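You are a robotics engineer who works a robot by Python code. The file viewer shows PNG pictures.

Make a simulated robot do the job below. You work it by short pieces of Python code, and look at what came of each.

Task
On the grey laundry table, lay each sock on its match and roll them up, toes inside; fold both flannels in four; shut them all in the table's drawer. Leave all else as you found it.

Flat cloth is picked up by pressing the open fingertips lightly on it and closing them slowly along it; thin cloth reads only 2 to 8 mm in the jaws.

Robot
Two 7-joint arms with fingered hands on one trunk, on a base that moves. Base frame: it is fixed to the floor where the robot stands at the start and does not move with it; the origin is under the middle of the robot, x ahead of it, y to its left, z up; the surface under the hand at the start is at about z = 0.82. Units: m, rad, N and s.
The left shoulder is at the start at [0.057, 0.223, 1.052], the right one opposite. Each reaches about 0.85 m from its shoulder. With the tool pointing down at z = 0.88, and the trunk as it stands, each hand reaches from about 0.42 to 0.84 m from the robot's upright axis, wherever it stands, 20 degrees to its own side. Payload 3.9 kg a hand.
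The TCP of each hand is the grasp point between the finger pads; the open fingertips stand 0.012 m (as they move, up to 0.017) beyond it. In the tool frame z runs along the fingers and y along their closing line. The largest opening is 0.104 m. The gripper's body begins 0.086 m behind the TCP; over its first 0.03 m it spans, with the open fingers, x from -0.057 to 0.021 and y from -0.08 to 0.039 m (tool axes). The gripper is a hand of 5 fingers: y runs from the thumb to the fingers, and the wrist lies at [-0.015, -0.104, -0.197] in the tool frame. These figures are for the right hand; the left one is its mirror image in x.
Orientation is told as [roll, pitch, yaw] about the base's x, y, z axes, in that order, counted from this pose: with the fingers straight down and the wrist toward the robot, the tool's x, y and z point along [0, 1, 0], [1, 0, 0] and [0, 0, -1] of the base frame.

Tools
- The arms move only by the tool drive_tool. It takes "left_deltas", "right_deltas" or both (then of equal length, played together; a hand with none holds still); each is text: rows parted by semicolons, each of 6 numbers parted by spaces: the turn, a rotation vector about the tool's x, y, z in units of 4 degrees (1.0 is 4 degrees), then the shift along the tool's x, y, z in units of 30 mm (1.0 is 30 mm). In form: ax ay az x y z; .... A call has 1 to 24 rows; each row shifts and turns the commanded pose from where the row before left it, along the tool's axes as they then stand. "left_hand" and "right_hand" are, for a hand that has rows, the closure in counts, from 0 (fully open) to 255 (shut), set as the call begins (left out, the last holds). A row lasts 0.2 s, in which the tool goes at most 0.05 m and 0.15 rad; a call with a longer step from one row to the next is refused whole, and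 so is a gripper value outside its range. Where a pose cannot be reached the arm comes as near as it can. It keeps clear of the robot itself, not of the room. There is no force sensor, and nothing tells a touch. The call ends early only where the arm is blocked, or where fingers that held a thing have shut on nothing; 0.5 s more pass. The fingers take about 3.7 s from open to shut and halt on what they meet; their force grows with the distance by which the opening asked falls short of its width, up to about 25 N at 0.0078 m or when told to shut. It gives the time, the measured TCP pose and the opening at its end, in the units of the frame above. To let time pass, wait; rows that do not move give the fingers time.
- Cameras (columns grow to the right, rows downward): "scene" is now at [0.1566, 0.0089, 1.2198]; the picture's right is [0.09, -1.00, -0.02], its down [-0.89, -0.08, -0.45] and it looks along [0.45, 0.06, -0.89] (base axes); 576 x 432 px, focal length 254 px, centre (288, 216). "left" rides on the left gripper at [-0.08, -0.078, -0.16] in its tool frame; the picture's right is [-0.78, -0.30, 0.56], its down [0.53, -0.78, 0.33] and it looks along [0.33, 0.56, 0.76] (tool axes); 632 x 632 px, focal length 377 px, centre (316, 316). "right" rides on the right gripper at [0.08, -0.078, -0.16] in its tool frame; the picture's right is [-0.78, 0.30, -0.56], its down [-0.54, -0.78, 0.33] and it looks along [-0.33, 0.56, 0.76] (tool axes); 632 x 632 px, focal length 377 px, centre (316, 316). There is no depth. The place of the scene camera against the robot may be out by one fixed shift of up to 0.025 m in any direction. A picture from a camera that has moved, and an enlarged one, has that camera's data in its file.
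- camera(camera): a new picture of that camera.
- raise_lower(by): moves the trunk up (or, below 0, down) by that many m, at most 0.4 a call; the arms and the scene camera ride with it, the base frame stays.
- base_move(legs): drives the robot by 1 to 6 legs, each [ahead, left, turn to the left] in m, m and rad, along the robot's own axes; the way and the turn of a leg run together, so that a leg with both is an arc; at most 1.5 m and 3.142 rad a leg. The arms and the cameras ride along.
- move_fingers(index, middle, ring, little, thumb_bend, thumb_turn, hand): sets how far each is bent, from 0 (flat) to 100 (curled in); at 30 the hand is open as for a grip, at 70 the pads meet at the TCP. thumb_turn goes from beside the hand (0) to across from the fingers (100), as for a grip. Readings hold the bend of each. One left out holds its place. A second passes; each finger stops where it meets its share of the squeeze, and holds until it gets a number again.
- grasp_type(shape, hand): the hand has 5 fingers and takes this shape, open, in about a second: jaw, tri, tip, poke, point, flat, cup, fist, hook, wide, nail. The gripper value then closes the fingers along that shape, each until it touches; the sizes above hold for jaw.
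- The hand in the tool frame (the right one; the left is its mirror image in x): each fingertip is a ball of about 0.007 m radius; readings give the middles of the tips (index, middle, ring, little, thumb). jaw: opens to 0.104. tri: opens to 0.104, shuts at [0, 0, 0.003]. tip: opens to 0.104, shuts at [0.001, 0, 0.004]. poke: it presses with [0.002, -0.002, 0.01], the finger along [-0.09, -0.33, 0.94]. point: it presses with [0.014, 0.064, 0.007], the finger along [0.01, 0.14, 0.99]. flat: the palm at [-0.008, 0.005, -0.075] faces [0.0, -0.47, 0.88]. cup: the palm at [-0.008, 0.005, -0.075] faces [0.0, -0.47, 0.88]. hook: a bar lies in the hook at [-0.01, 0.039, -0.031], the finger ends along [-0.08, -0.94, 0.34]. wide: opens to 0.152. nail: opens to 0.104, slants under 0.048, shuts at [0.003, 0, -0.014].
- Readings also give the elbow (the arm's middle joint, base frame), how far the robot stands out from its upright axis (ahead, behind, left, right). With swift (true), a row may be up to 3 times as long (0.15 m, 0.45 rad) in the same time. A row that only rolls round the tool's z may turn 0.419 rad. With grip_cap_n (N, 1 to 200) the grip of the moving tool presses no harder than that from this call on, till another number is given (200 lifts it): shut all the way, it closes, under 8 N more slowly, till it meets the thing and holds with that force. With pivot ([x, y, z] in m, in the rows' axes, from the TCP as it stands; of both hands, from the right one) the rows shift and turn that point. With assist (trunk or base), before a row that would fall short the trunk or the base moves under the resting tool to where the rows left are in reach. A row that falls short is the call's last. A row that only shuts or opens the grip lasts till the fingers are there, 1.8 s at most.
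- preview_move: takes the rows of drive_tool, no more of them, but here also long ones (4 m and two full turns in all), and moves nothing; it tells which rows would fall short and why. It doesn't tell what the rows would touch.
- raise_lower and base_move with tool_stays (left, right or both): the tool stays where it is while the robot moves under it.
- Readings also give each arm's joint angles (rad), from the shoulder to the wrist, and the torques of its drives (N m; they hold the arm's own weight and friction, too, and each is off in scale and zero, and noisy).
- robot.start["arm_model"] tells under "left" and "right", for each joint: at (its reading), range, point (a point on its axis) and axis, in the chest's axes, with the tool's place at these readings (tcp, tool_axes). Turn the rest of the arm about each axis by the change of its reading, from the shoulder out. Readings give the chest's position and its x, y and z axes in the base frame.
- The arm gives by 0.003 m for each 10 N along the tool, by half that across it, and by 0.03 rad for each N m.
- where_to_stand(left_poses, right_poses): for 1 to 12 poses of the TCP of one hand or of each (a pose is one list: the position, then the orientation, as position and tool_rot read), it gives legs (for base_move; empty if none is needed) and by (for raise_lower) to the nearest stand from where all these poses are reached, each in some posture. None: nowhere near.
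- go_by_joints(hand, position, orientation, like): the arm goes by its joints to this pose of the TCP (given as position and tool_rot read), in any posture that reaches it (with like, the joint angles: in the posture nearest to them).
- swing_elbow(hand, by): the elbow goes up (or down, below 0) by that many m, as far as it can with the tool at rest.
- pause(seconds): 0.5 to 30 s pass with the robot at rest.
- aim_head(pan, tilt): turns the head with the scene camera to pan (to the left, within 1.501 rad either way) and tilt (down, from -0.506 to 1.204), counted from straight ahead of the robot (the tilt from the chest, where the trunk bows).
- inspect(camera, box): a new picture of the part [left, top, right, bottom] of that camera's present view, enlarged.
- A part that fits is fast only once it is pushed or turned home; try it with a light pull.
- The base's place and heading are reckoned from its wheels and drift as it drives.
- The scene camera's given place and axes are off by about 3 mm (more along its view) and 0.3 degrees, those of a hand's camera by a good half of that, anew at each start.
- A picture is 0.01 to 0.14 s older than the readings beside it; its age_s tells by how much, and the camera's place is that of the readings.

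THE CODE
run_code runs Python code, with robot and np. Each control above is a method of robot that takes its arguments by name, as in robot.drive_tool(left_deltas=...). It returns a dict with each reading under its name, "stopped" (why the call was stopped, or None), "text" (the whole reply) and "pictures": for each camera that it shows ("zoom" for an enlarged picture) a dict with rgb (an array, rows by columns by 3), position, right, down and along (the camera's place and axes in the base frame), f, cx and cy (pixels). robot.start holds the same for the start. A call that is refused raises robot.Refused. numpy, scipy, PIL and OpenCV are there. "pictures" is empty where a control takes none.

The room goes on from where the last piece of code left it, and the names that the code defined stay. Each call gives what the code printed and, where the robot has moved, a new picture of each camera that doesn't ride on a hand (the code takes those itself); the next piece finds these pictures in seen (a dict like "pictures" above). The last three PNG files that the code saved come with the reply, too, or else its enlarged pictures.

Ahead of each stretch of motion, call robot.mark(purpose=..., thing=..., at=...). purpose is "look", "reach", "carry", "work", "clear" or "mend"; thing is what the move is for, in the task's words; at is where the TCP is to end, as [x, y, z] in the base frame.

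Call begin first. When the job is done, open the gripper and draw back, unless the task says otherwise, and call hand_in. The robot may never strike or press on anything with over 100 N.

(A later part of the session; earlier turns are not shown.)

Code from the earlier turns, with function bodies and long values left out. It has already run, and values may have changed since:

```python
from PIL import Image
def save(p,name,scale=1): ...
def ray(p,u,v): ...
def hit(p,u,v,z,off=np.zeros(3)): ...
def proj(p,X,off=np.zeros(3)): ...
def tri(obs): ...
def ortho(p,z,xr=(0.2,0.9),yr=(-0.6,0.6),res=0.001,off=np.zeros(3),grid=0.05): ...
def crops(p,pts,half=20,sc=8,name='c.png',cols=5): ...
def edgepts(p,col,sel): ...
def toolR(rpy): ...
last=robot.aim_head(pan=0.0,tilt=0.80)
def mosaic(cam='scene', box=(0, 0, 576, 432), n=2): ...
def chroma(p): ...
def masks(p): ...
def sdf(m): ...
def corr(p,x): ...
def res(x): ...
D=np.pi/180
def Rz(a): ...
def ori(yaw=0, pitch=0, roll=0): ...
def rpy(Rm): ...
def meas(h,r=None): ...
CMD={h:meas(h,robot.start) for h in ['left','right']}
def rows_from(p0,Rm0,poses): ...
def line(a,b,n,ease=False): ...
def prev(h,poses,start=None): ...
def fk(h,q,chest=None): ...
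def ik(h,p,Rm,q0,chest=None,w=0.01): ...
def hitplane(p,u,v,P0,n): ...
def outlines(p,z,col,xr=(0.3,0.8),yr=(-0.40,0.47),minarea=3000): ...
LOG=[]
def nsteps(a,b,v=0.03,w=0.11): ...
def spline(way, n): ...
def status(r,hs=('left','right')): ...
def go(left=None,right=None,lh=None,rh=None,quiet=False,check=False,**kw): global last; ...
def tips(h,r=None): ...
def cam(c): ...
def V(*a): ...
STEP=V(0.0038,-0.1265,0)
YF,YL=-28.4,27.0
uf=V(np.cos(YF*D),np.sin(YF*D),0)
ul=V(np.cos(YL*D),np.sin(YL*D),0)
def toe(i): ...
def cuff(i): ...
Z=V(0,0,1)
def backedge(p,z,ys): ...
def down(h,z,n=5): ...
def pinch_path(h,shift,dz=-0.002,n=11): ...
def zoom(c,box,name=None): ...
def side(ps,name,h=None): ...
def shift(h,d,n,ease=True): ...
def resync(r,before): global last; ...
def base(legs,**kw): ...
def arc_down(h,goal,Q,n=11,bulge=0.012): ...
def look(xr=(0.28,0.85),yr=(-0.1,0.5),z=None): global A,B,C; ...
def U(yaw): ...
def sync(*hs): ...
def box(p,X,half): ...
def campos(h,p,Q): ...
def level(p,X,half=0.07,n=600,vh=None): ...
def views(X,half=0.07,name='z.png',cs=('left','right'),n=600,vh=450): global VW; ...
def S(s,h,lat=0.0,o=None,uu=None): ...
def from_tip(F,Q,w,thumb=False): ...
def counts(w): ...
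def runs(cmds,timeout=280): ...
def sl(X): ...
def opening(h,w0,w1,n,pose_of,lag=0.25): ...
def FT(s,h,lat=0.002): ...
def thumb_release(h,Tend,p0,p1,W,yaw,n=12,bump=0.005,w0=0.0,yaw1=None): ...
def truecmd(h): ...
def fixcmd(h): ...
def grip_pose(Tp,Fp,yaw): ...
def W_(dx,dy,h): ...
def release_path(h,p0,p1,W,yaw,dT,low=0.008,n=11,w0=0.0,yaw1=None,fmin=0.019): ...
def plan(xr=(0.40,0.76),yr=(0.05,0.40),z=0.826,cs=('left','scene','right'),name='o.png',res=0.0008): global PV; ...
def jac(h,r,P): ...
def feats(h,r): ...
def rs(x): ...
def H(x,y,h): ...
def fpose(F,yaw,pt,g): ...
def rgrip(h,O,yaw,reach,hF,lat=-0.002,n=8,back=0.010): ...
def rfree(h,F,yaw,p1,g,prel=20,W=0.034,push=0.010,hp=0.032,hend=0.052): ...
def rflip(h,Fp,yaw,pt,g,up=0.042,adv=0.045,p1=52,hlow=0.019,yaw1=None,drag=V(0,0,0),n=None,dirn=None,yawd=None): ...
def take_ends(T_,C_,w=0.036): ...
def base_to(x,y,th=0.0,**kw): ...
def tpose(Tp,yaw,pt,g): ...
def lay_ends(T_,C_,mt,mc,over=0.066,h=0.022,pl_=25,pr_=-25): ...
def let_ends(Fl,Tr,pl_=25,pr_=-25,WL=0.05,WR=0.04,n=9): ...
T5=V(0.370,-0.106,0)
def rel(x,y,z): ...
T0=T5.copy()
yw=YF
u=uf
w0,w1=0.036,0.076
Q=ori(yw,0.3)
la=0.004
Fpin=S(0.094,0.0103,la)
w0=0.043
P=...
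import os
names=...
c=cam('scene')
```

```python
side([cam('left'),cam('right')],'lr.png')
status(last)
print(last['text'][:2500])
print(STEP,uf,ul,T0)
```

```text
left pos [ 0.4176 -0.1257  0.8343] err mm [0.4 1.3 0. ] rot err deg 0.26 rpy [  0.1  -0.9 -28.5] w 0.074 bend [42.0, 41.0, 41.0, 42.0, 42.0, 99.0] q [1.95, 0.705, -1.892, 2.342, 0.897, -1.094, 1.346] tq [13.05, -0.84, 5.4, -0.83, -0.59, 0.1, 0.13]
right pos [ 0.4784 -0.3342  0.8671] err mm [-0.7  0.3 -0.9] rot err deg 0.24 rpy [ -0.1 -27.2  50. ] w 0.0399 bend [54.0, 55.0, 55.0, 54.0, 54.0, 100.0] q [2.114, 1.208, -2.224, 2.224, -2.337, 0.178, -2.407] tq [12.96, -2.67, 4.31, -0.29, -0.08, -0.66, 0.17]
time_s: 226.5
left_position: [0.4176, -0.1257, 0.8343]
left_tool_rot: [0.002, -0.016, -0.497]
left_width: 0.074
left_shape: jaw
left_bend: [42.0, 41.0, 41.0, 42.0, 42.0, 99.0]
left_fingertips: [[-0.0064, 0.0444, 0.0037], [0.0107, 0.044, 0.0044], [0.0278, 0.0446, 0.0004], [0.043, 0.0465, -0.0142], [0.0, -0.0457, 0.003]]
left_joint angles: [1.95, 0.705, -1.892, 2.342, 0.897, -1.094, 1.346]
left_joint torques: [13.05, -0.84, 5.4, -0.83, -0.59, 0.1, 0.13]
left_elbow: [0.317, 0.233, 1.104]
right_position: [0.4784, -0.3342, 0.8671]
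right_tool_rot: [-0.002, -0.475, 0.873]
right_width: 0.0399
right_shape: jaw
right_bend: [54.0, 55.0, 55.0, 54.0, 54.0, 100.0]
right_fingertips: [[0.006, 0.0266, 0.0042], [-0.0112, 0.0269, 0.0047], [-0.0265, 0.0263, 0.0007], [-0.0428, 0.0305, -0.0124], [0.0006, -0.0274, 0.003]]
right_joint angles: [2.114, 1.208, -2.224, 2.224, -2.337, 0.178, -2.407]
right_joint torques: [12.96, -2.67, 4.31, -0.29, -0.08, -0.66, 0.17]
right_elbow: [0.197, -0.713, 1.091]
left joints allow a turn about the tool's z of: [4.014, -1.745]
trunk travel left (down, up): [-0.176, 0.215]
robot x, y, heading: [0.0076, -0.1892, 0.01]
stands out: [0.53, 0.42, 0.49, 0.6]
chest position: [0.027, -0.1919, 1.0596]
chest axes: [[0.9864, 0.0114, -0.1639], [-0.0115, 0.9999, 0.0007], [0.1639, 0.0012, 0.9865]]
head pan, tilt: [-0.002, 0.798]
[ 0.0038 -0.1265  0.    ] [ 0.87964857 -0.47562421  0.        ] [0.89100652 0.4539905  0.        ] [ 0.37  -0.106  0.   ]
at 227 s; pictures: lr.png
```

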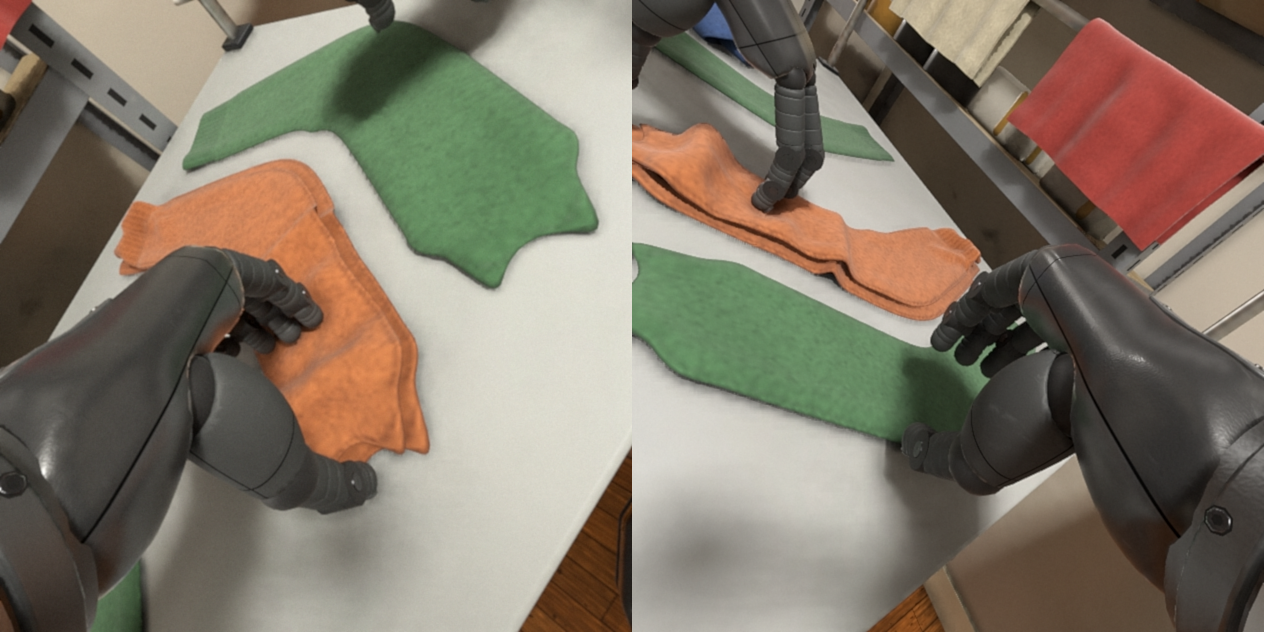

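```python
print(len(LOG))
for r in LOG[-22:]:
    print(r['time_s'],'L',r['left_position'],(np.array(r['left_tool_rot'])/D).round(0),r['left_width'],'| R',r['right_position'],(np.array(r['right_tool_rot'])/D).round(0),r['right_width'],'| base',r['robot x, y, heading'])
print([ (r['time_s'],r['right_joint angles']) for r in LOG[-22::3]])
am=robot.start['arm_model']; print([j['range'] for j in am['right']['joints']] if 'joints' in am['right'] else am['right'].keys())
```

```text
80
170.9 L [0.4789, 0.1909, 0.8413] [  0. -19.   5.] 0.043 | R [0.4696, 0.0204, 0.8613] [  0. -27.  50.] 0.0473 | base [-0.0012, 0.1929, 0.004]
173.1 L [0.4954, 0.1928, 0.8475] [  0. -19.   5.] 0.0 | R [0.47, 0.0203, 0.8611] [  0. -27.  50.] 0.0473 | base [-0.0012, 0.1929, 0.004]
177.7 L [0.5314, 0.2133, 0.8551] [ 0. 52. 46.] 0.0 | R [0.4701, 0.0204, 0.8611] [  0. -27.  50.] 0.0473 | base [-0.0012, 0.1929, 0.004]
178.7 L [0.5308, 0.2128, 0.8545] [ 0. 45. 46.] 0.0 | R [0.4701, 0.0203, 0.8611] [  0. -27.  50.] 0.0473 | base [-0.0012, 0.1929, 0.004]
180.7 L [0.5485, 0.2317, 0.9015] [ 0. -4. 46.] 0.0447 | R [0.47, 0.0204, 0.8611] [  0. -27.  50.] 0.0473 | base [-0.0012, 0.1929, 0.004]
185.8 L [0.3639, 0.2221, 0.8746] [ -0.  -1. -28.] 0.0367 | R [0.6949, 0.2146, 0.8746] [ 0.  3. 27.] 0.0347 | base [-0.0012, 0.1929, 0.004]
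187.8 L [0.3641, 0.396, 0.8746] [ -0.  -1. -28.] 0.0367 | R [0.6952, 0.3899, 0.875] [ 0.  3. 27.] 0.0347 | base [-0.0027, 0.3648, 0.007]
189.4 L [0.3688, 0.3948, 0.8322] [  0.  -2. -28.] 0.0367 | R [0.7088, 0.3923, 0.8334] [ 0.  3. 27.] 0.0349 | base [-0.0027, 0.3648, 0.007]
191.6 L [0.3833, 0.3868, 0.8333] [  0.  -2. -28.] 0.0 | R [0.6944, 0.3854, 0.8338] [ 0.  3. 27.] 0.0 | base [-0.0027, 0.3648, 0.007]
193.3 L [0.3825, 0.3868, 0.8667] [  0.   8. -28.] 0.0 | R [0.6884, 0.3848, 0.867] [-0. -8. 27.] 0.0 | base [-0.0027, 0.3648, 0.007]
195.6 L [0.3616, 0.3856, 0.9954] [  0.  10. -28.] 0.0 | R [0.6693, 0.3832, 0.9954] [  0. -20.  27.] 0.0 | base [-0.0027, 0.3648, 0.007]
198.6 L [0.4431, 0.4088, 0.8322] [ -0.  -1. -16.] 0.0519 | R [0.6694, 0.3835, 0.9954] [  0. -20.  27.] 0.0 | base [-0.0027, 0.3648, 0.007]
201.3 L [0.4547, 0.4056, 0.8333] [ -0.  -1. -16.] 0.0 | R [0.6693, 0.3832, 0.9954] [  0. -20.  27.] 0.0 | base [-0.0027, 0.3648, 0.007]
203.9 L [0.3974, 0.3767, 0.9907] [ -0.   3. -28.] 0.0 | R [0.6694, 0.3832, 0.9953] [  0. -20.  27.] 0.0 | base [-0.0027, 0.3648, 0.007]
207.2 L [0.4104, -0.1779, 0.9904] [ -0.   3. -28.] 0.0 | R [0.6822, -0.1694, 0.9954] [  0. -20.  27.] 0.0 | base [0.0079, -0.1914, 0.01]
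212.0 L [0.4303, -0.1383, 0.8493] [ -0.  25. -28.] 0.0 | R [0.7039, -0.1267, 0.8492] [  0. -25.  27.] 0.0 | base [0.0076, -0.1892, 0.01]
214.3 L [0.411, -0.1278, 0.8686] [ -0.  25. -28.] 0.0498 | R [0.7202, -0.119, 0.8662] [  0. -25.  27.] 0.0399 | base [0.0076, -0.1892, 0.01]
218.3 L [0.434, -0.1351, 0.8951] [ -0.   3. -28.] 0.0498 | R [0.4784, -0.3343, 0.8669] [ -0. -27.  50.] 0.0399 | base [0.0076, -0.1892, 0.01]
220.0 L [0.4308, -0.1338, 0.8351] [  0.   1. -28.] 0.0358 | R [0.4783, -0.3342, 0.867] [ -0. -27.  50.] 0.0399 | base [0.0076, -0.1892, 0.01]
222.2 L [0.4161, -0.1258, 0.8357] [  0.   1. -28.] 0.0745 | R [0.4784, -0.3343, 0.867] [ -0. -27.  50.] 0.0399 | base [0.0076, -0.1892, 0.01]
224.7 L [0.4297, -0.133, 0.8345] [  0.  -1. -28.] 0.0435 | R [0.4784, -0.3343, 0.867] [ -0. -27.  50.] 0.0399 | base [0.0076, -0.1892, 0.01]
226.5 L [0.4176, -0.1257, 0.8343] [  0.  -1. -28.] 0.074 | R [0.4784, -0.3342, 0.8671] [ -0. -27.  50.] 0.0399 | base [0.0076, -0.1892, 0.01]
[(170.9, [2.29, 1.197, -2.454, 2.169, -2.046, 0.056, -2.693]), (178.7, [2.297, 1.199, -2.457, 2.171, -2.044, 0.054, -2.695]), (187.8, [1.941, 0.035, -1.976, 0.813, -1.319, 0.86, -2.829]), (193.3, [1.997, 0.171, -2.08, 1.152, -1.623, 0.583, -2.447]), (201.3, [2.244, 0.297, -2.063, 1.415, -1.827, 0.557, -2.155]), (212.0, [1.833, 0.222, -1.955, 1.321, -2.562, 0.56, -1.719]), (220.0, [2.115, 1.208, -2.224, 2.224, -2.337, 0.178, -2.407]), (226.5, [2.114, 1.208, -2.224, 2.224, -2.337, 0.178, -2.407])]
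dict_keys(['at', 'range', 'point', 'axis', 'slides', 'tcp', 'tool_axes'])
at 227 s; pictures: none, as the robot has not moved
```

```python
plan(xr=(0.33,0.80),yr=(-0.40,-0.05),z=0.8235,cs=('left','scene'),res=0.0006)
```

```text
at 227 s; pictures: o.png
```

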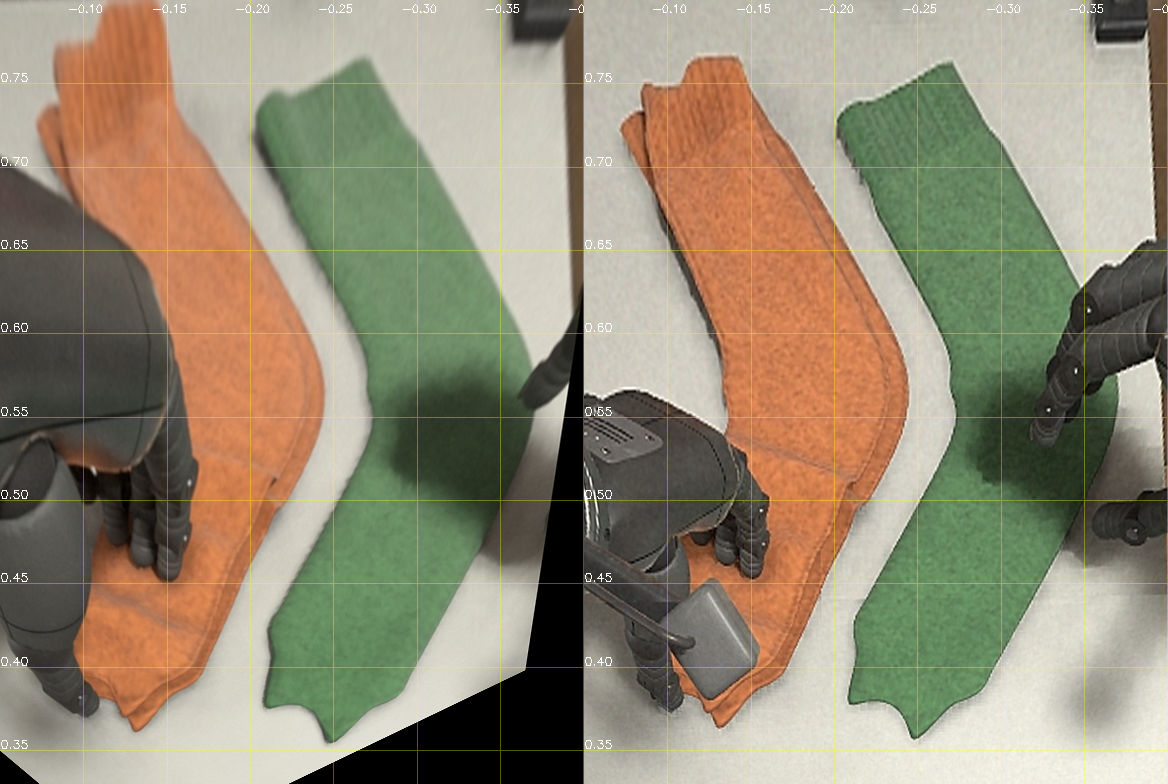

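```python
T6=V(0.378,-0.231,0); C6=V(0.746,-0.238,0)
wL=0.052; wR=0.038
gL=T6+uf*(0.008+0.007+wL/2); gR=C6-ul*(wR/2-0.001)
QL=ori(YF,-1.5); QR=ori(YL,3.0)
p0=CMD['left'][0]
wayL=[CMD['left'],(p0+V(0,-0.006,0.028),QL),((p0+gL)/2*V(1,1,0)+Z*0.872,QL),(gL+V(0,0.004,0.856),QL),(gL+Z*0.8315,QL)]
wayR=[CMD['right'],(V(0.60,-0.295,0.885),ori(38,-14)),(gR-ul*0.008+Z*0.856,ori(YL,1)),(gR+Z*0.8318,QR)]
pl=spline(wayL,16); pr=spline(wayR,16)
t=robot.preview_move(left_deltas=rows_from(*CMD['left'],pl),right_deltas=rows_from(*CMD['right'],pr))['text']; print(t)
print(gL,gR)
```

```text
every row is in reach
left fingertips at the last pose, as now bent (base frame): [[0.45, -0.276, 0.829], [0.458, -0.261, 0.829], [0.467, -0.246, 0.833], [0.475, -0.233, 0.847], [0.374, -0.228, 0.827]]
right fingertips at the last pose, as now bent (base frame): [[0.751, -0.228, 0.827], [0.758, -0.243, 0.827], [0.766, -0.258, 0.83], [0.776, -0.27, 0.843], [0.704, -0.258, 0.831]]
[ 0.41406559 -0.25050059  0.        ] [ 0.72996188 -0.24617183  0.        ]
at 227 s; pictures: scene
```

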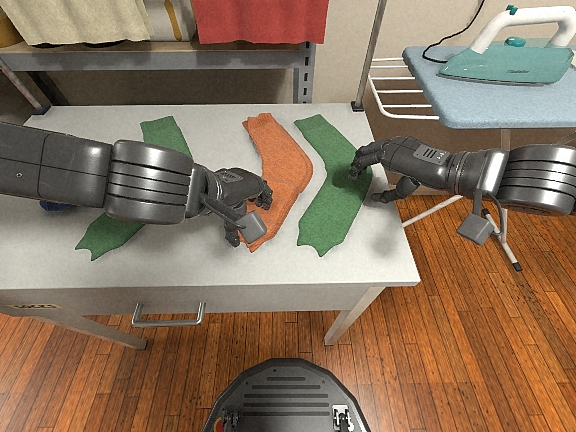

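```python
robot.mark(purpose='reach',thing='green sock',at=[float(gL[0]),float(gL[1]),0.8315])
go(pl,pr,counts(wL),counts(wR))
go(pinch_path('left',uf*0.016,dz=0,n=10),pinch_path('right',-ul*(wR/2-0.002),dz=0,n=10),255,255)
side([cam('left'),cam('right')],'lr.png')
```

```text
left pos [ 0.4142 -0.2496  0.8329] err mm [0.1 0.9 1.4] rot err deg 0.15 rpy [ -0.1  -1.4 -28.5] w 0.0524 bend [50.0, 50.0, 50.0, 50.0, 51.0, 100.0] q [1.93, 0.264, -1.833, 2.136, 0.916, -1.206, 1.564] tq [14.0, -0.35, 5.12, -1.58, -0.33, 0.26, 0.04]
right pos [ 0.7296 -0.2454  0.8332] err mm [-0.4  0.8  1.4] rot err deg 0.59 rpy [ 0.4  2.6 26.9] w 0.0389 bend [56.0, 55.0, 55.0, 55.0, 55.0, 100.0] q [1.871, 0.187, -2.0, 0.831, -1.283, 0.775, -2.976] tq [24.53, -0.06, 3.47, -3.81, 0.03, -0.47, 0.11]
left pos [ 0.4284 -0.2568  0.833 ] err mm [0.3 1.3 1.5] rot err deg 0.21 rpy [ -0.2  -1.4 -28.4] w 0.0 bend [69.0, 71.0, 72.0, 72.0, 70.0, 100.0] q [1.923, 0.251, -1.827, 2.077, 0.93, -1.183, 1.525] tq [14.12, 0.15, 5.17, -1.66, -0.55, 0.11, 0.05]
right pos [ 0.7147 -0.2536  0.8335] err mm [-0.1  0.3  1.7] rot err deg 0.42 rpy [ 0.3  2.7 27. ] w 0.0 bend [68.0, 71.0, 72.0, 72.0, 70.0, 100.0] q [1.909, 0.248, -2.032, 0.965, -1.323, 0.745, -2.894] tq [24.83, 0.59, 3.33, -3.71, 0.04, -0.45, 0.11]
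at 233 s; pictures: scene, lr.png
```

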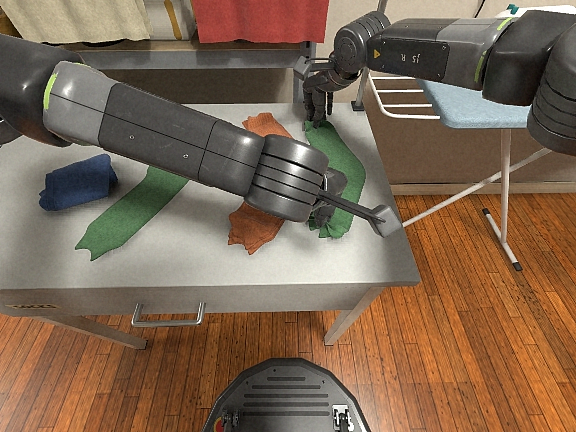

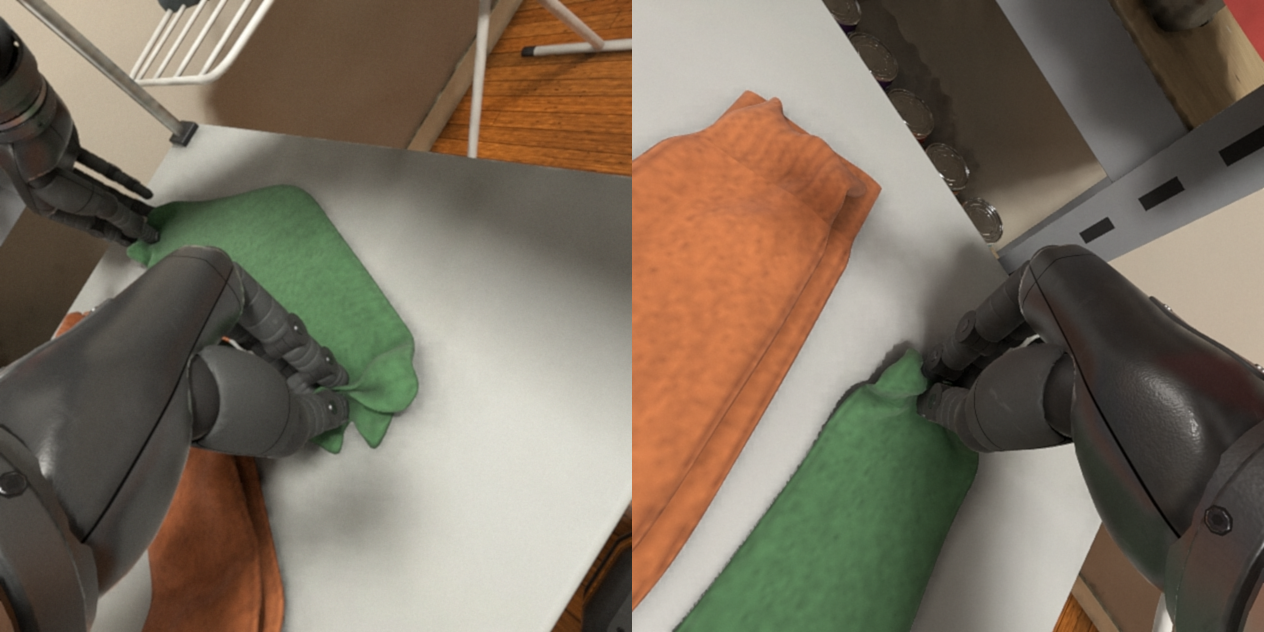

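```python
plan(xr=(0.30,0.80),yr=(-0.05,0.40),z=0.8235,cs=('scene',),res=0.0006,name='o0.png')
robot.mark(purpose='carry',thing='green sock',at=[0.42,0.12,0.85])
a=CMD['left'][0]; b=CMD['right'][0]
pl=spline([CMD['left'],(a+V(-0.004,0,0.035),ori(YF,3)),(a+V(-0.018,0.012,0.115),ori(YF,3)),(V(0.402,-0.20,0.992),ori(YF,3))],14)
pr=spline([CMD['right'],(b+V(-0.008,0,0.035),ori(YL,-8)),(b+V(-0.030,0.012,0.115),ori(YL,-18)),(V(0.677,-0.195,0.995),ori(YL,-20))],14)
go(pl,pr,check=True)
side([cam('left'),cam('right')],'lr.png')
```

```text
left pos [ 0.4032 -0.1988  0.9918] err mm [ 1.2  1.2 -0.2] rot err deg 0.12 rpy [  0.    2.9 -28.3] w 0.0 bend [69.0, 71.0, 72.0, 72.0, 70.0, 100.0] q [2.222, 0.459, -1.55, 2.117, 1.506, -1.319, 1.23] tq [14.09, 0.0, 5.73, -3.74, -0.68, 0.29, 0.11]
right pos [ 0.6763 -0.1951  0.9959] err mm [-0.7 -0.1  0.9] rot err deg 0.17 rpy [  0.  -20.2  27. ] w 0.0 bend [68.0, 71.0, 72.0, 72.0, 70.0, 100.0] q [2.26, 0.377, -2.061, 1.487, -1.852, 0.567, -2.159] tq [23.06, 0.62, 4.77, -5.05, -0.43, -0.56, 0.17]
at 237 s; pictures: scene, o0.png, lr.png
```

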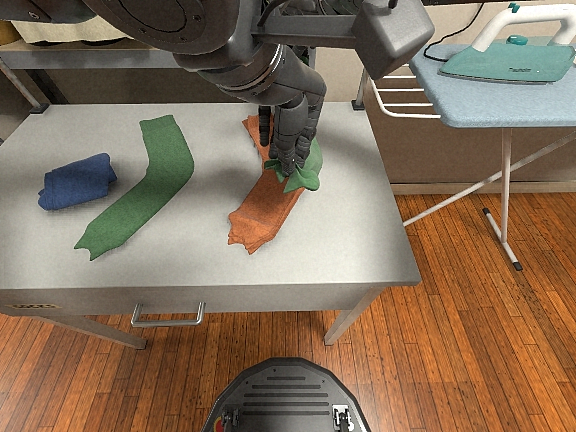

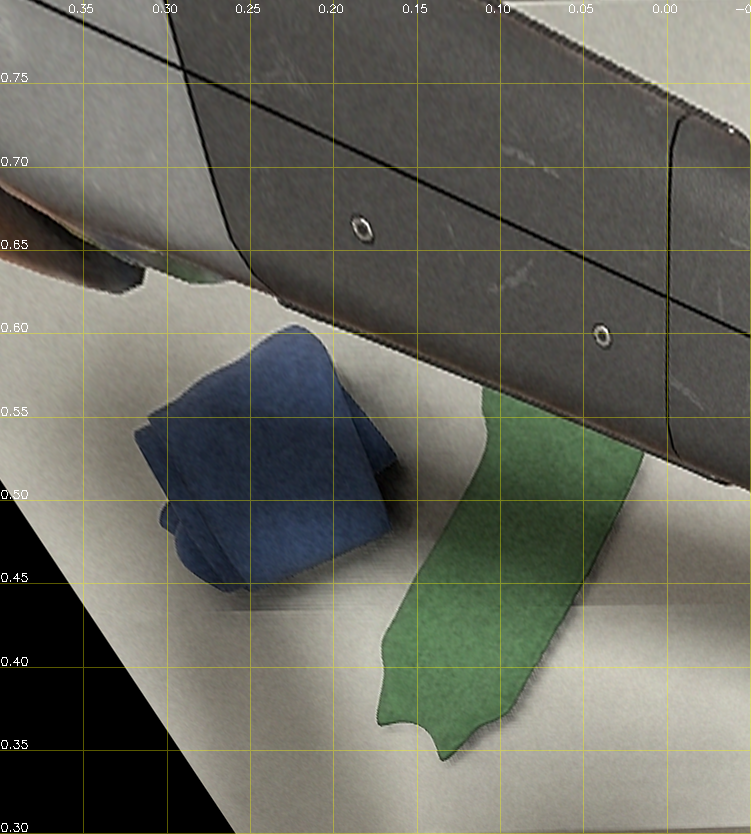

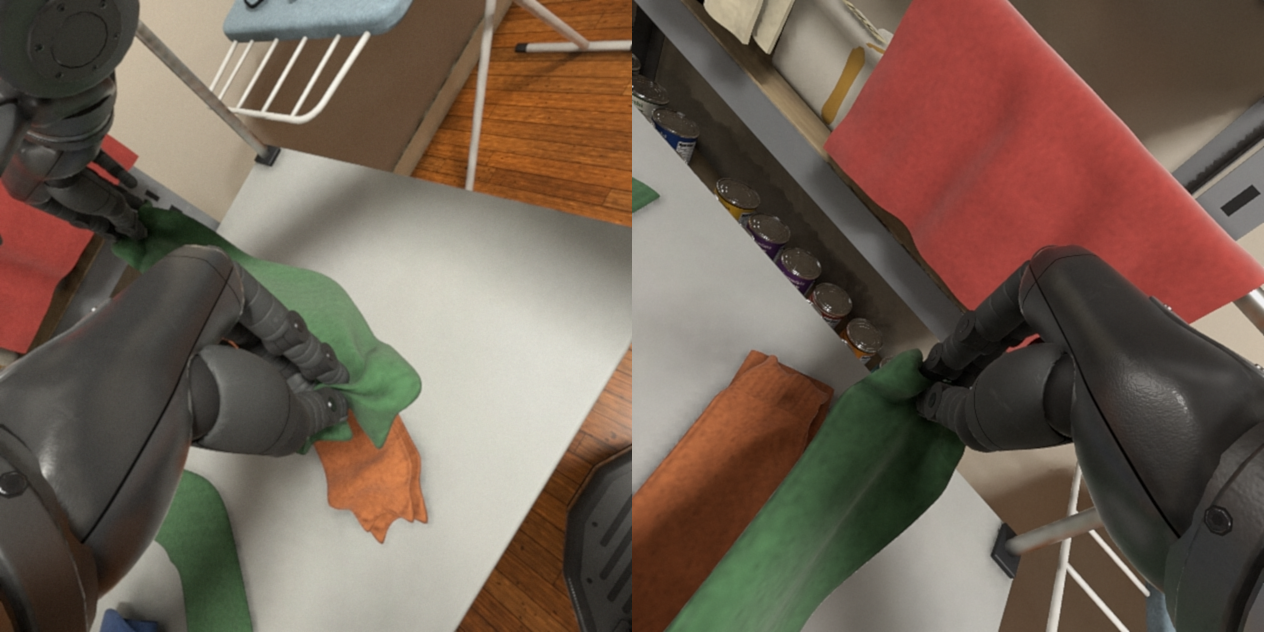

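```python
plan(xr=(0.30,0.80),yr=(-0.05,0.40),z=0.8235,cs=('scene',),res=0.0006,name='o0.png')
base_to(0.0,0.072,0.008)
plan(xr=(0.30,0.80),yr=(-0.05,0.30),z=0.8235,cs=('left','scene','right'),res=0.0007)
status(last)
```

```text
base [-0.0051, 0.0691, 0.007] None [0.3925, 0.0646, 0.9917] [0.6656, 0.0681, 0.9954]
left pos [0.3925 0.0646 0.9917] err mm [ 1.2  1.2 -0.2] rot err deg 0.12 rpy [ -0.1   2.9 -28.3] w 0.0 bend [69.0, 71.0, 72.0, 72.0, 70.0, 100.0] q [2.222, 0.459, -1.55, 2.117, 1.506, -1.318, 1.23] tq [13.99, -0.3, 5.99, -3.74, -0.67, 0.33, 0.11]
right pos [0.6656 0.0681 0.9954] err mm [-0.7 -0.1  0.9] rot err deg 0.17 rpy [  0.2 -20.2  26.9] w 0.0 bend [68.0, 71.0, 72.0, 72.0, 70.0, 100.0] q [2.258, 0.379, -2.059, 1.487, -1.852, 0.564, -2.157] tq [23.7, 0.47, 4.64, -5.04, -0.44, -0.44, 0.23]
at 240 s; pictures: scene, o0.png, o.png
```

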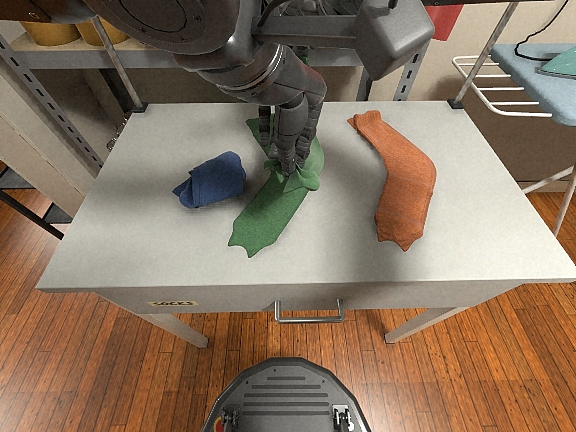

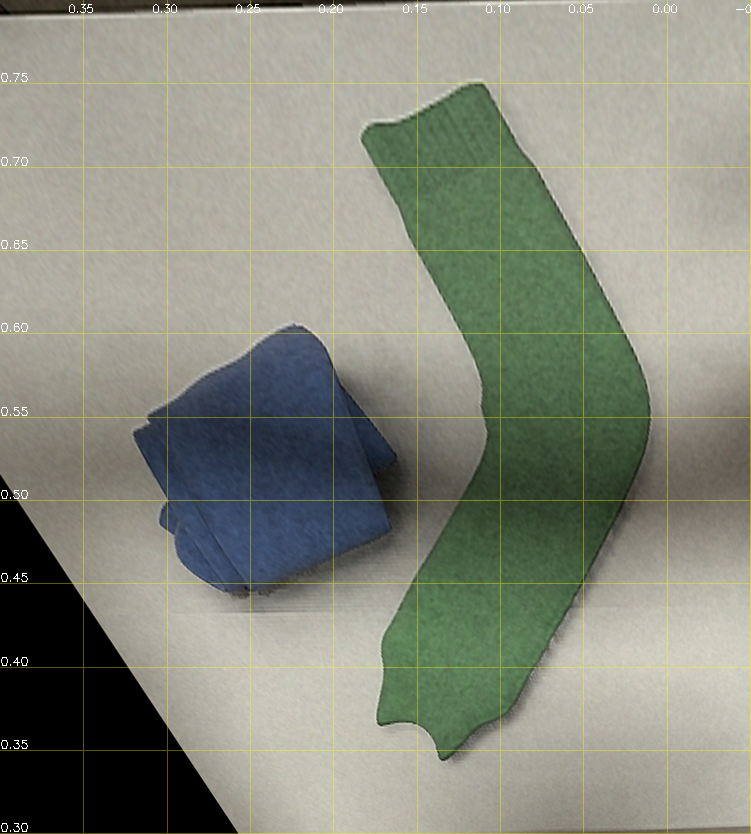

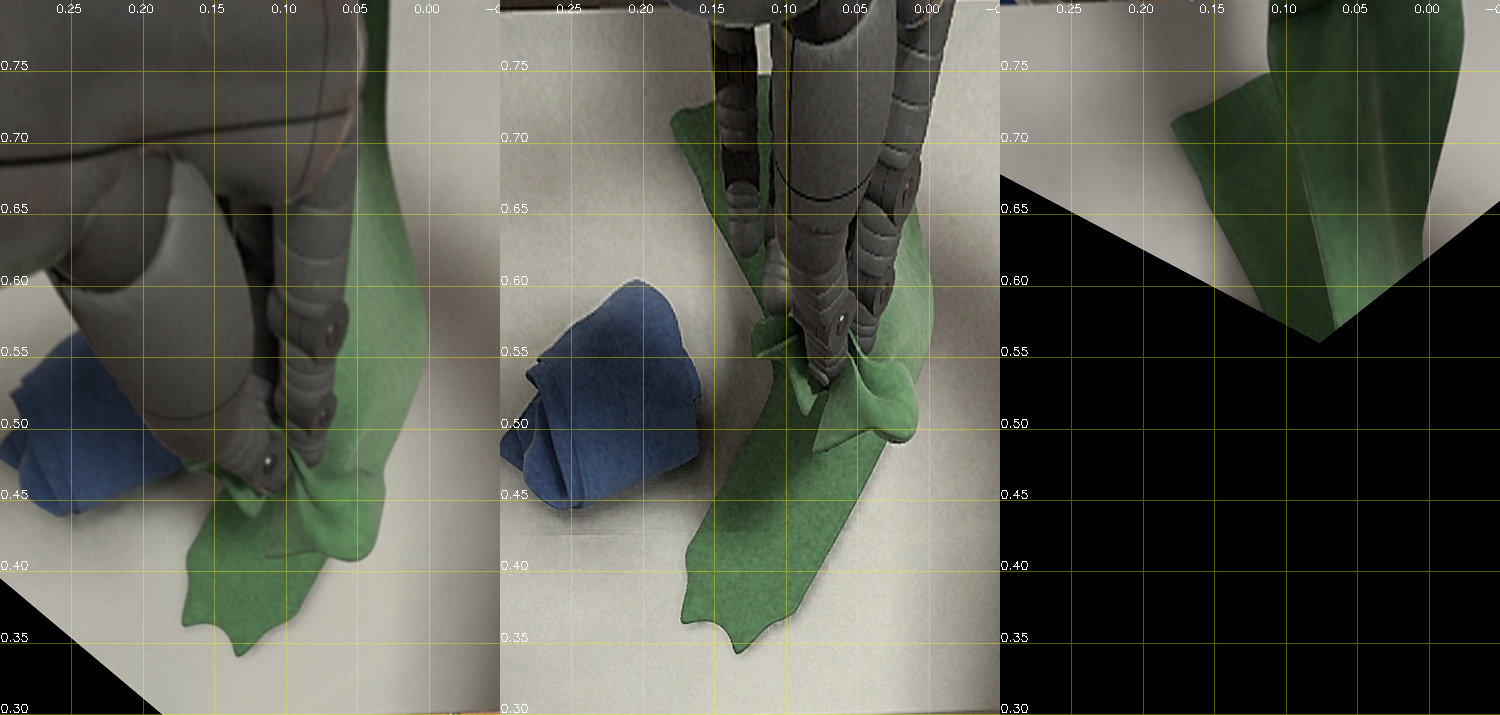

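```python
T3=V(0.362,0.152,0); C3=V(0.730,0.144,0)
robot.mark(purpose='carry',thing='green sock',at=[0.42,0.12,0.85])
Fl,Tr=lay_ends(T3,C3,0.072,0.045)
plan(xr=(0.30,0.80),yr=(-0.05,0.30),z=0.826,cs=('left','scene','right'),res=0.0007)
side([cam('left'),cam('right')],'lr.png')
```

```text
left pos [0.4221 0.1205 0.849 ] err mm [ 0.9  0.5 -0.1] rot err deg 0.21 rpy [  0.2  25.  -28.2] w 0.0 bend [69.0, 71.0, 72.0, 72.0, 70.0, 100.0] q [1.951, 0.475, -1.749, 1.915, 1.55, -1.309, 0.939] tq [16.14, -1.15, 6.43, -2.08, -0.3, 0.27, 0.12]
right pos [0.6943 0.126  0.8496] err mm [-0.1  0.1  1.4] rot err deg 0.43 rpy [  0.3 -25.3  27. ] w 0.0 bend [68.0, 71.0, 72.0, 72.0, 70.0, 100.0] q [1.833, 0.251, -1.941, 1.339, -2.552, 0.557, -1.751] tq [25.57, 0.78, 4.8, -2.6, -0.46, -0.18, 0.19]
at 243 s; pictures: scene, o.png, lr.png
```

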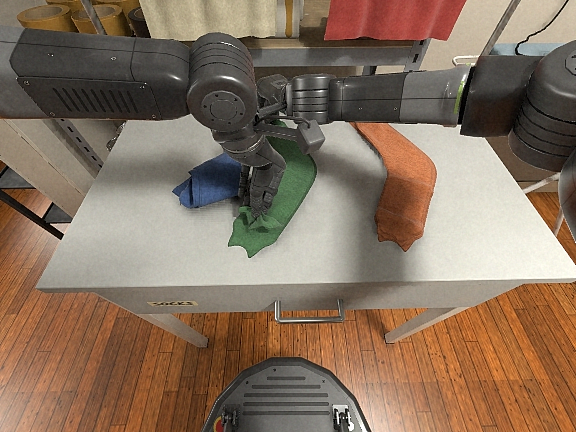

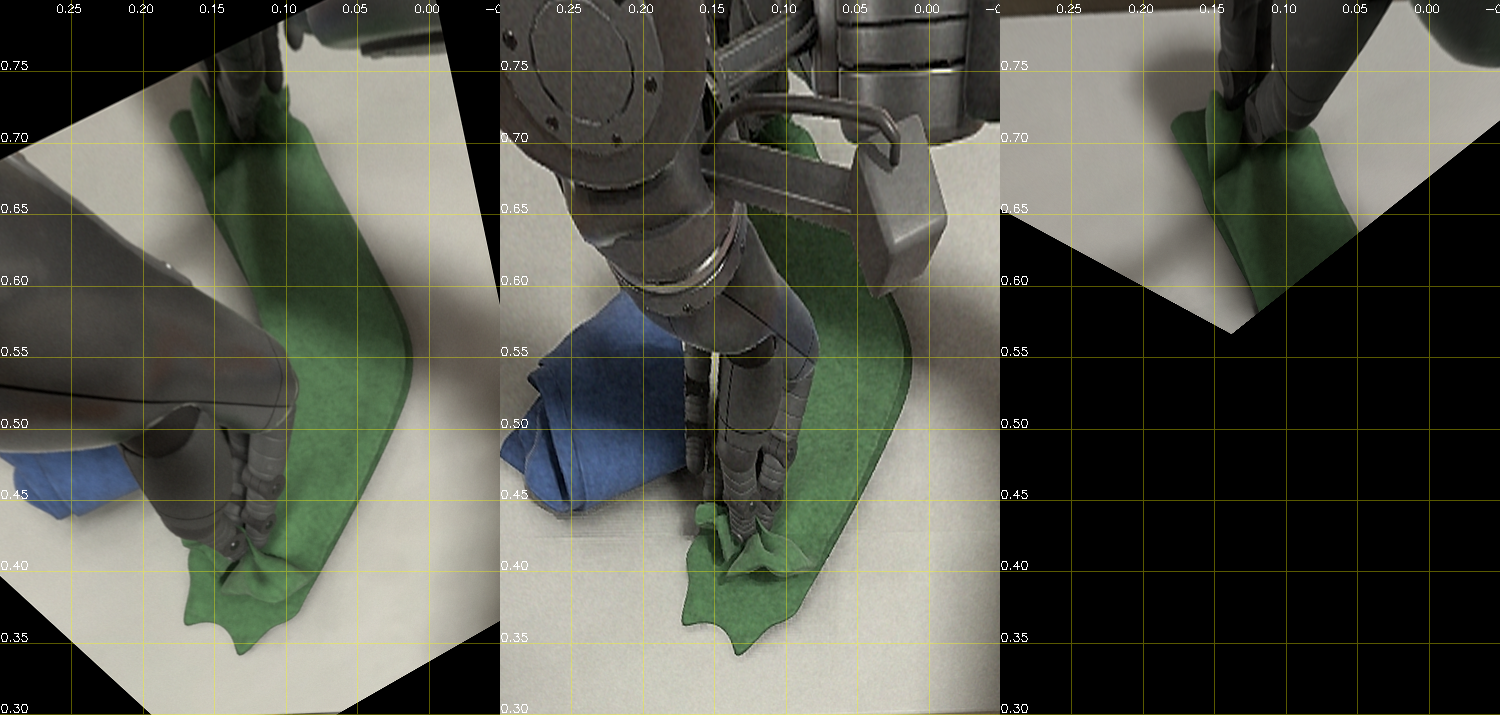

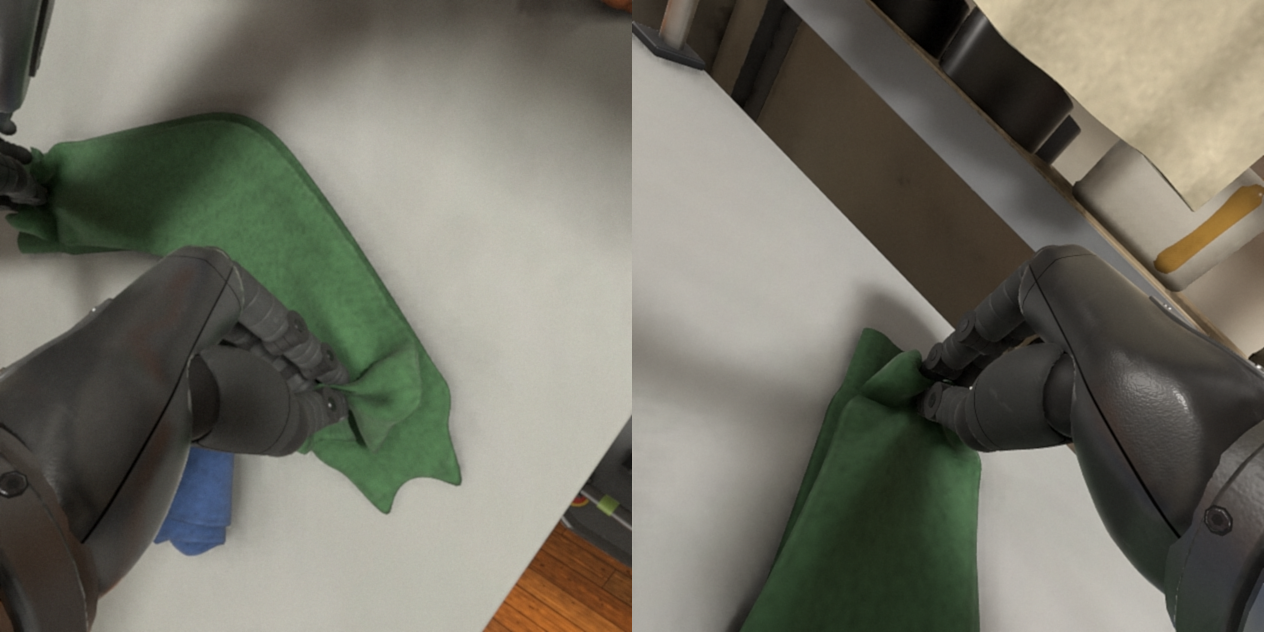

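```python
T0=T3; u=uf; yw=YF
robot.mark(purpose='clear',thing='green sock',at=[0.39,0.137,0.835])
wl=lambda i,W:min(W,max(0.002*i,0.028*(0.2*i-0.1)))
Fl2=S(0.072,0.0100)
pl=line(CMD['left'],fpose(Fl2,YF,0.0,0),9,ease=True)
pr=[tpose(Tr+Z*0.001*i,YL,-25,wl(i,0.04)) for i in range(1,10)]
go(pl,pr,None,counts(0.04))
side([cam('left'),cam('right')],'lr.png')
print([sl(x) for x in tips('left')])
```

```text
left pos [0.4205 0.122  0.8354] err mm [1.3 0.9 0.9] rot err deg 0.23 rpy [  0.2  -0.1 -28.3] w 0.0 bend [69.0, 71.0, 72.0, 72.0, 70.0, 100.0] q [1.895, 0.651, -1.815, 2.272, 0.939, -1.136, 1.3] tq [13.3, -1.49, 4.98, -1.59, -0.64, 0.26, 0.07]
right pos [0.7098 0.1343 0.8672] err mm [-0.8  0.2  1.6] rot err deg 0.39 rpy [  0.2 -25.3  27. ] w 0.0413 bend [55.0, 55.0, 55.0, 55.0, 53.0, 100.0] q [1.864, 0.199, -1.963, 1.243, -2.442, 0.51, -1.817] tq [25.02, 0.27, 4.4, -3.79, -0.39, -0.32, 0.11]
[array([ 0.07 , -0.005,  0.011]), array([0.068, 0.013, 0.011]), array([0.065, 0.029, 0.014]), array([0.067, 0.044, 0.027]), array([0.057, 0.003, 0.011])]
at 245 s; pictures: scene, lr.png
```

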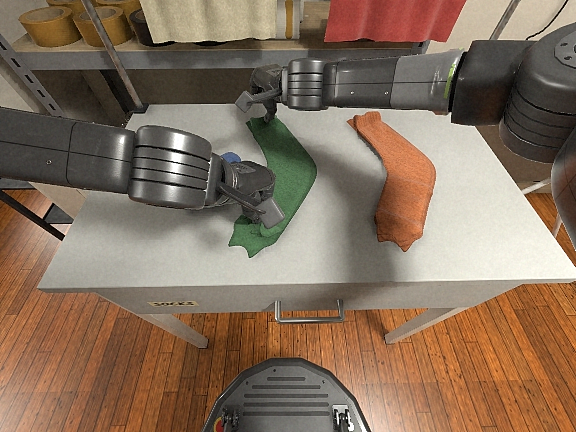

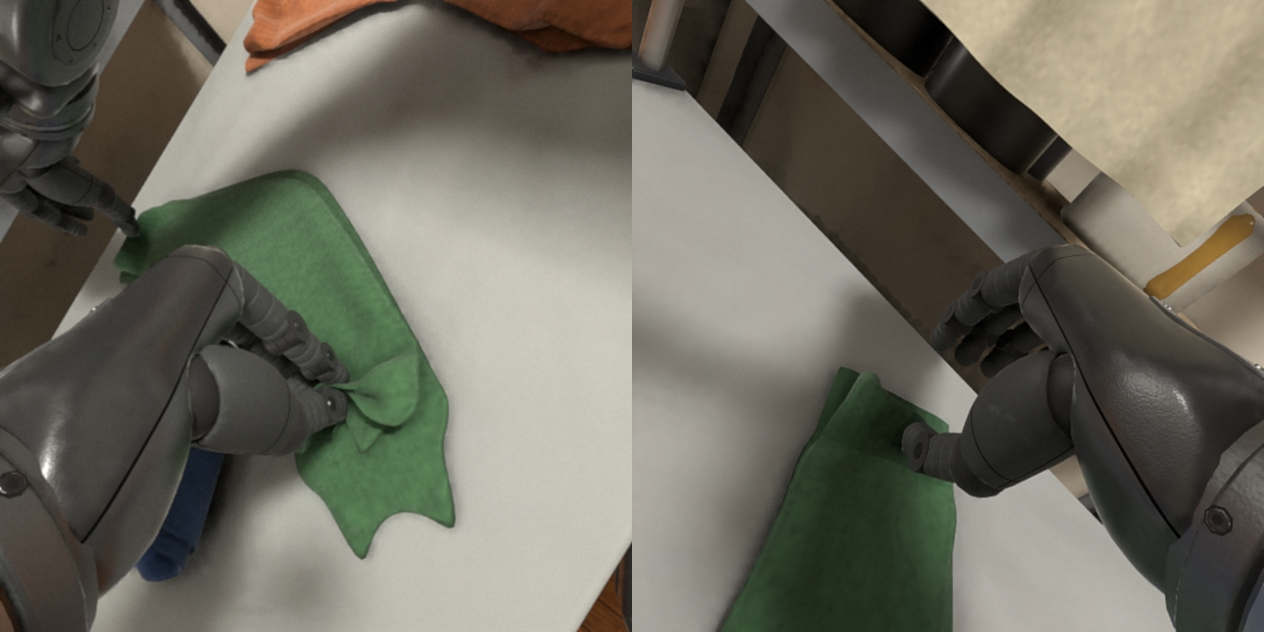

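```python
pl=[fpose(Fl2,YF,-0.4*min(1,i/4),wl(i,0.058)) for i in range(1,14)]
b=CMD['right'][0]
pr=spline([CMD['right'],(b+V(-0.012,-0.02,0.02),ori(30,-25)),(V(0.58,0.0,0.888),ori(42,-26)),(rel(0.47,-0.15,0.870),ori(50,-27))],13)
go(pl,pr,counts(0.058),None,check=True)
side([cam('left'),cam('right')],'lr.png')
print([sl(x) for x in tips('left')])
plan(xr=(0.30,0.80),yr=(-0.05,0.30),z=0.826,cs=('left','scene'),res=0.0007)
```

```text
left pos [0.395  0.1346 0.8343] err mm [ 1.4 -0.3  0.1] rot err deg 0.31 rpy [  0.3  -0.5 -28.4] w 0.0578 bend [48.0, 48.0, 48.0, 48.0, 48.0, 100.0] q [1.892, 0.709, -1.819, 2.377, 0.897, -1.173, 1.344] tq [13.71, -1.22, 5.18, -0.83, -0.58, -0.03, 0.12]
right pos [ 0.4657 -0.0785  0.8698] err mm [-0.2 -1.  -0.2] rot err deg 0.3 rpy [  0.1 -27.3  50. ] w 0.0413 bend [55.0, 55.0, 55.0, 55.0, 53.0, 100.0] q [2.218, 1.215, -2.328, 2.225, -2.283, 0.141, -2.445] tq [13.49, -4.04, 4.33, -0.36, 0.02, -0.67, 0.08]
[array([ 0.074, -0.005,  0.009]), array([0.074, 0.013, 0.01 ]), array([0.074, 0.029, 0.014]), array([0.075, 0.043, 0.026]), array([0.  , 0.  , 0.01])]
at 249 s; pictures: scene, lr.png, o.png
```

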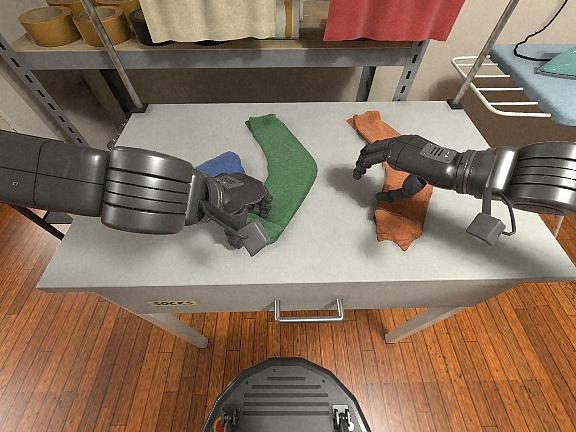

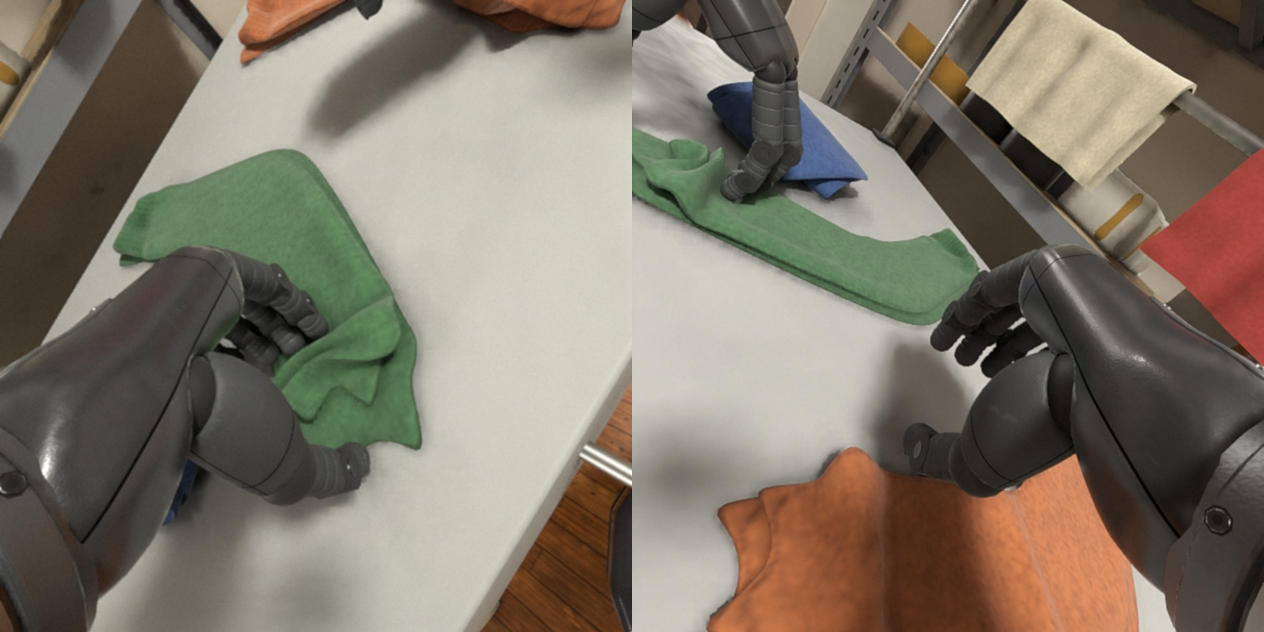

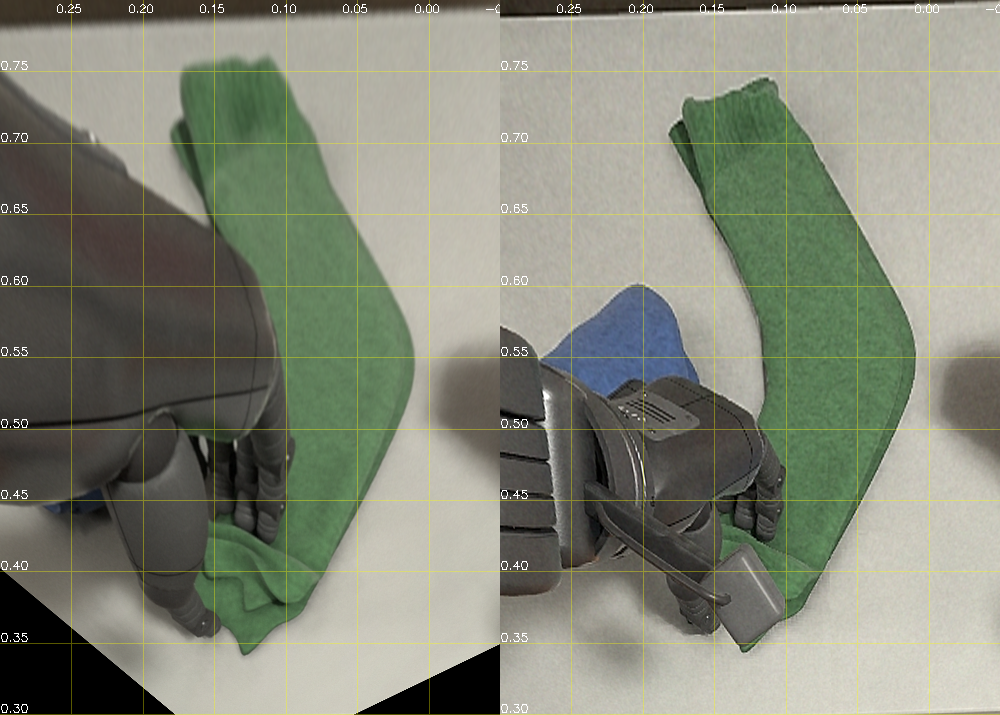

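```python
views(S(0.04,0.01),half=0.06,name='z.png')
Image.fromarray(np.hstack([ortho(cam('left'),z,xr=(0.33,0.48),yr=(0.05,0.20),res=0.0003,grid=0.01) for z in (0.827,0.84)])).save('o.png')
```

```text
at 249 s; pictures: z.png, o.png
```

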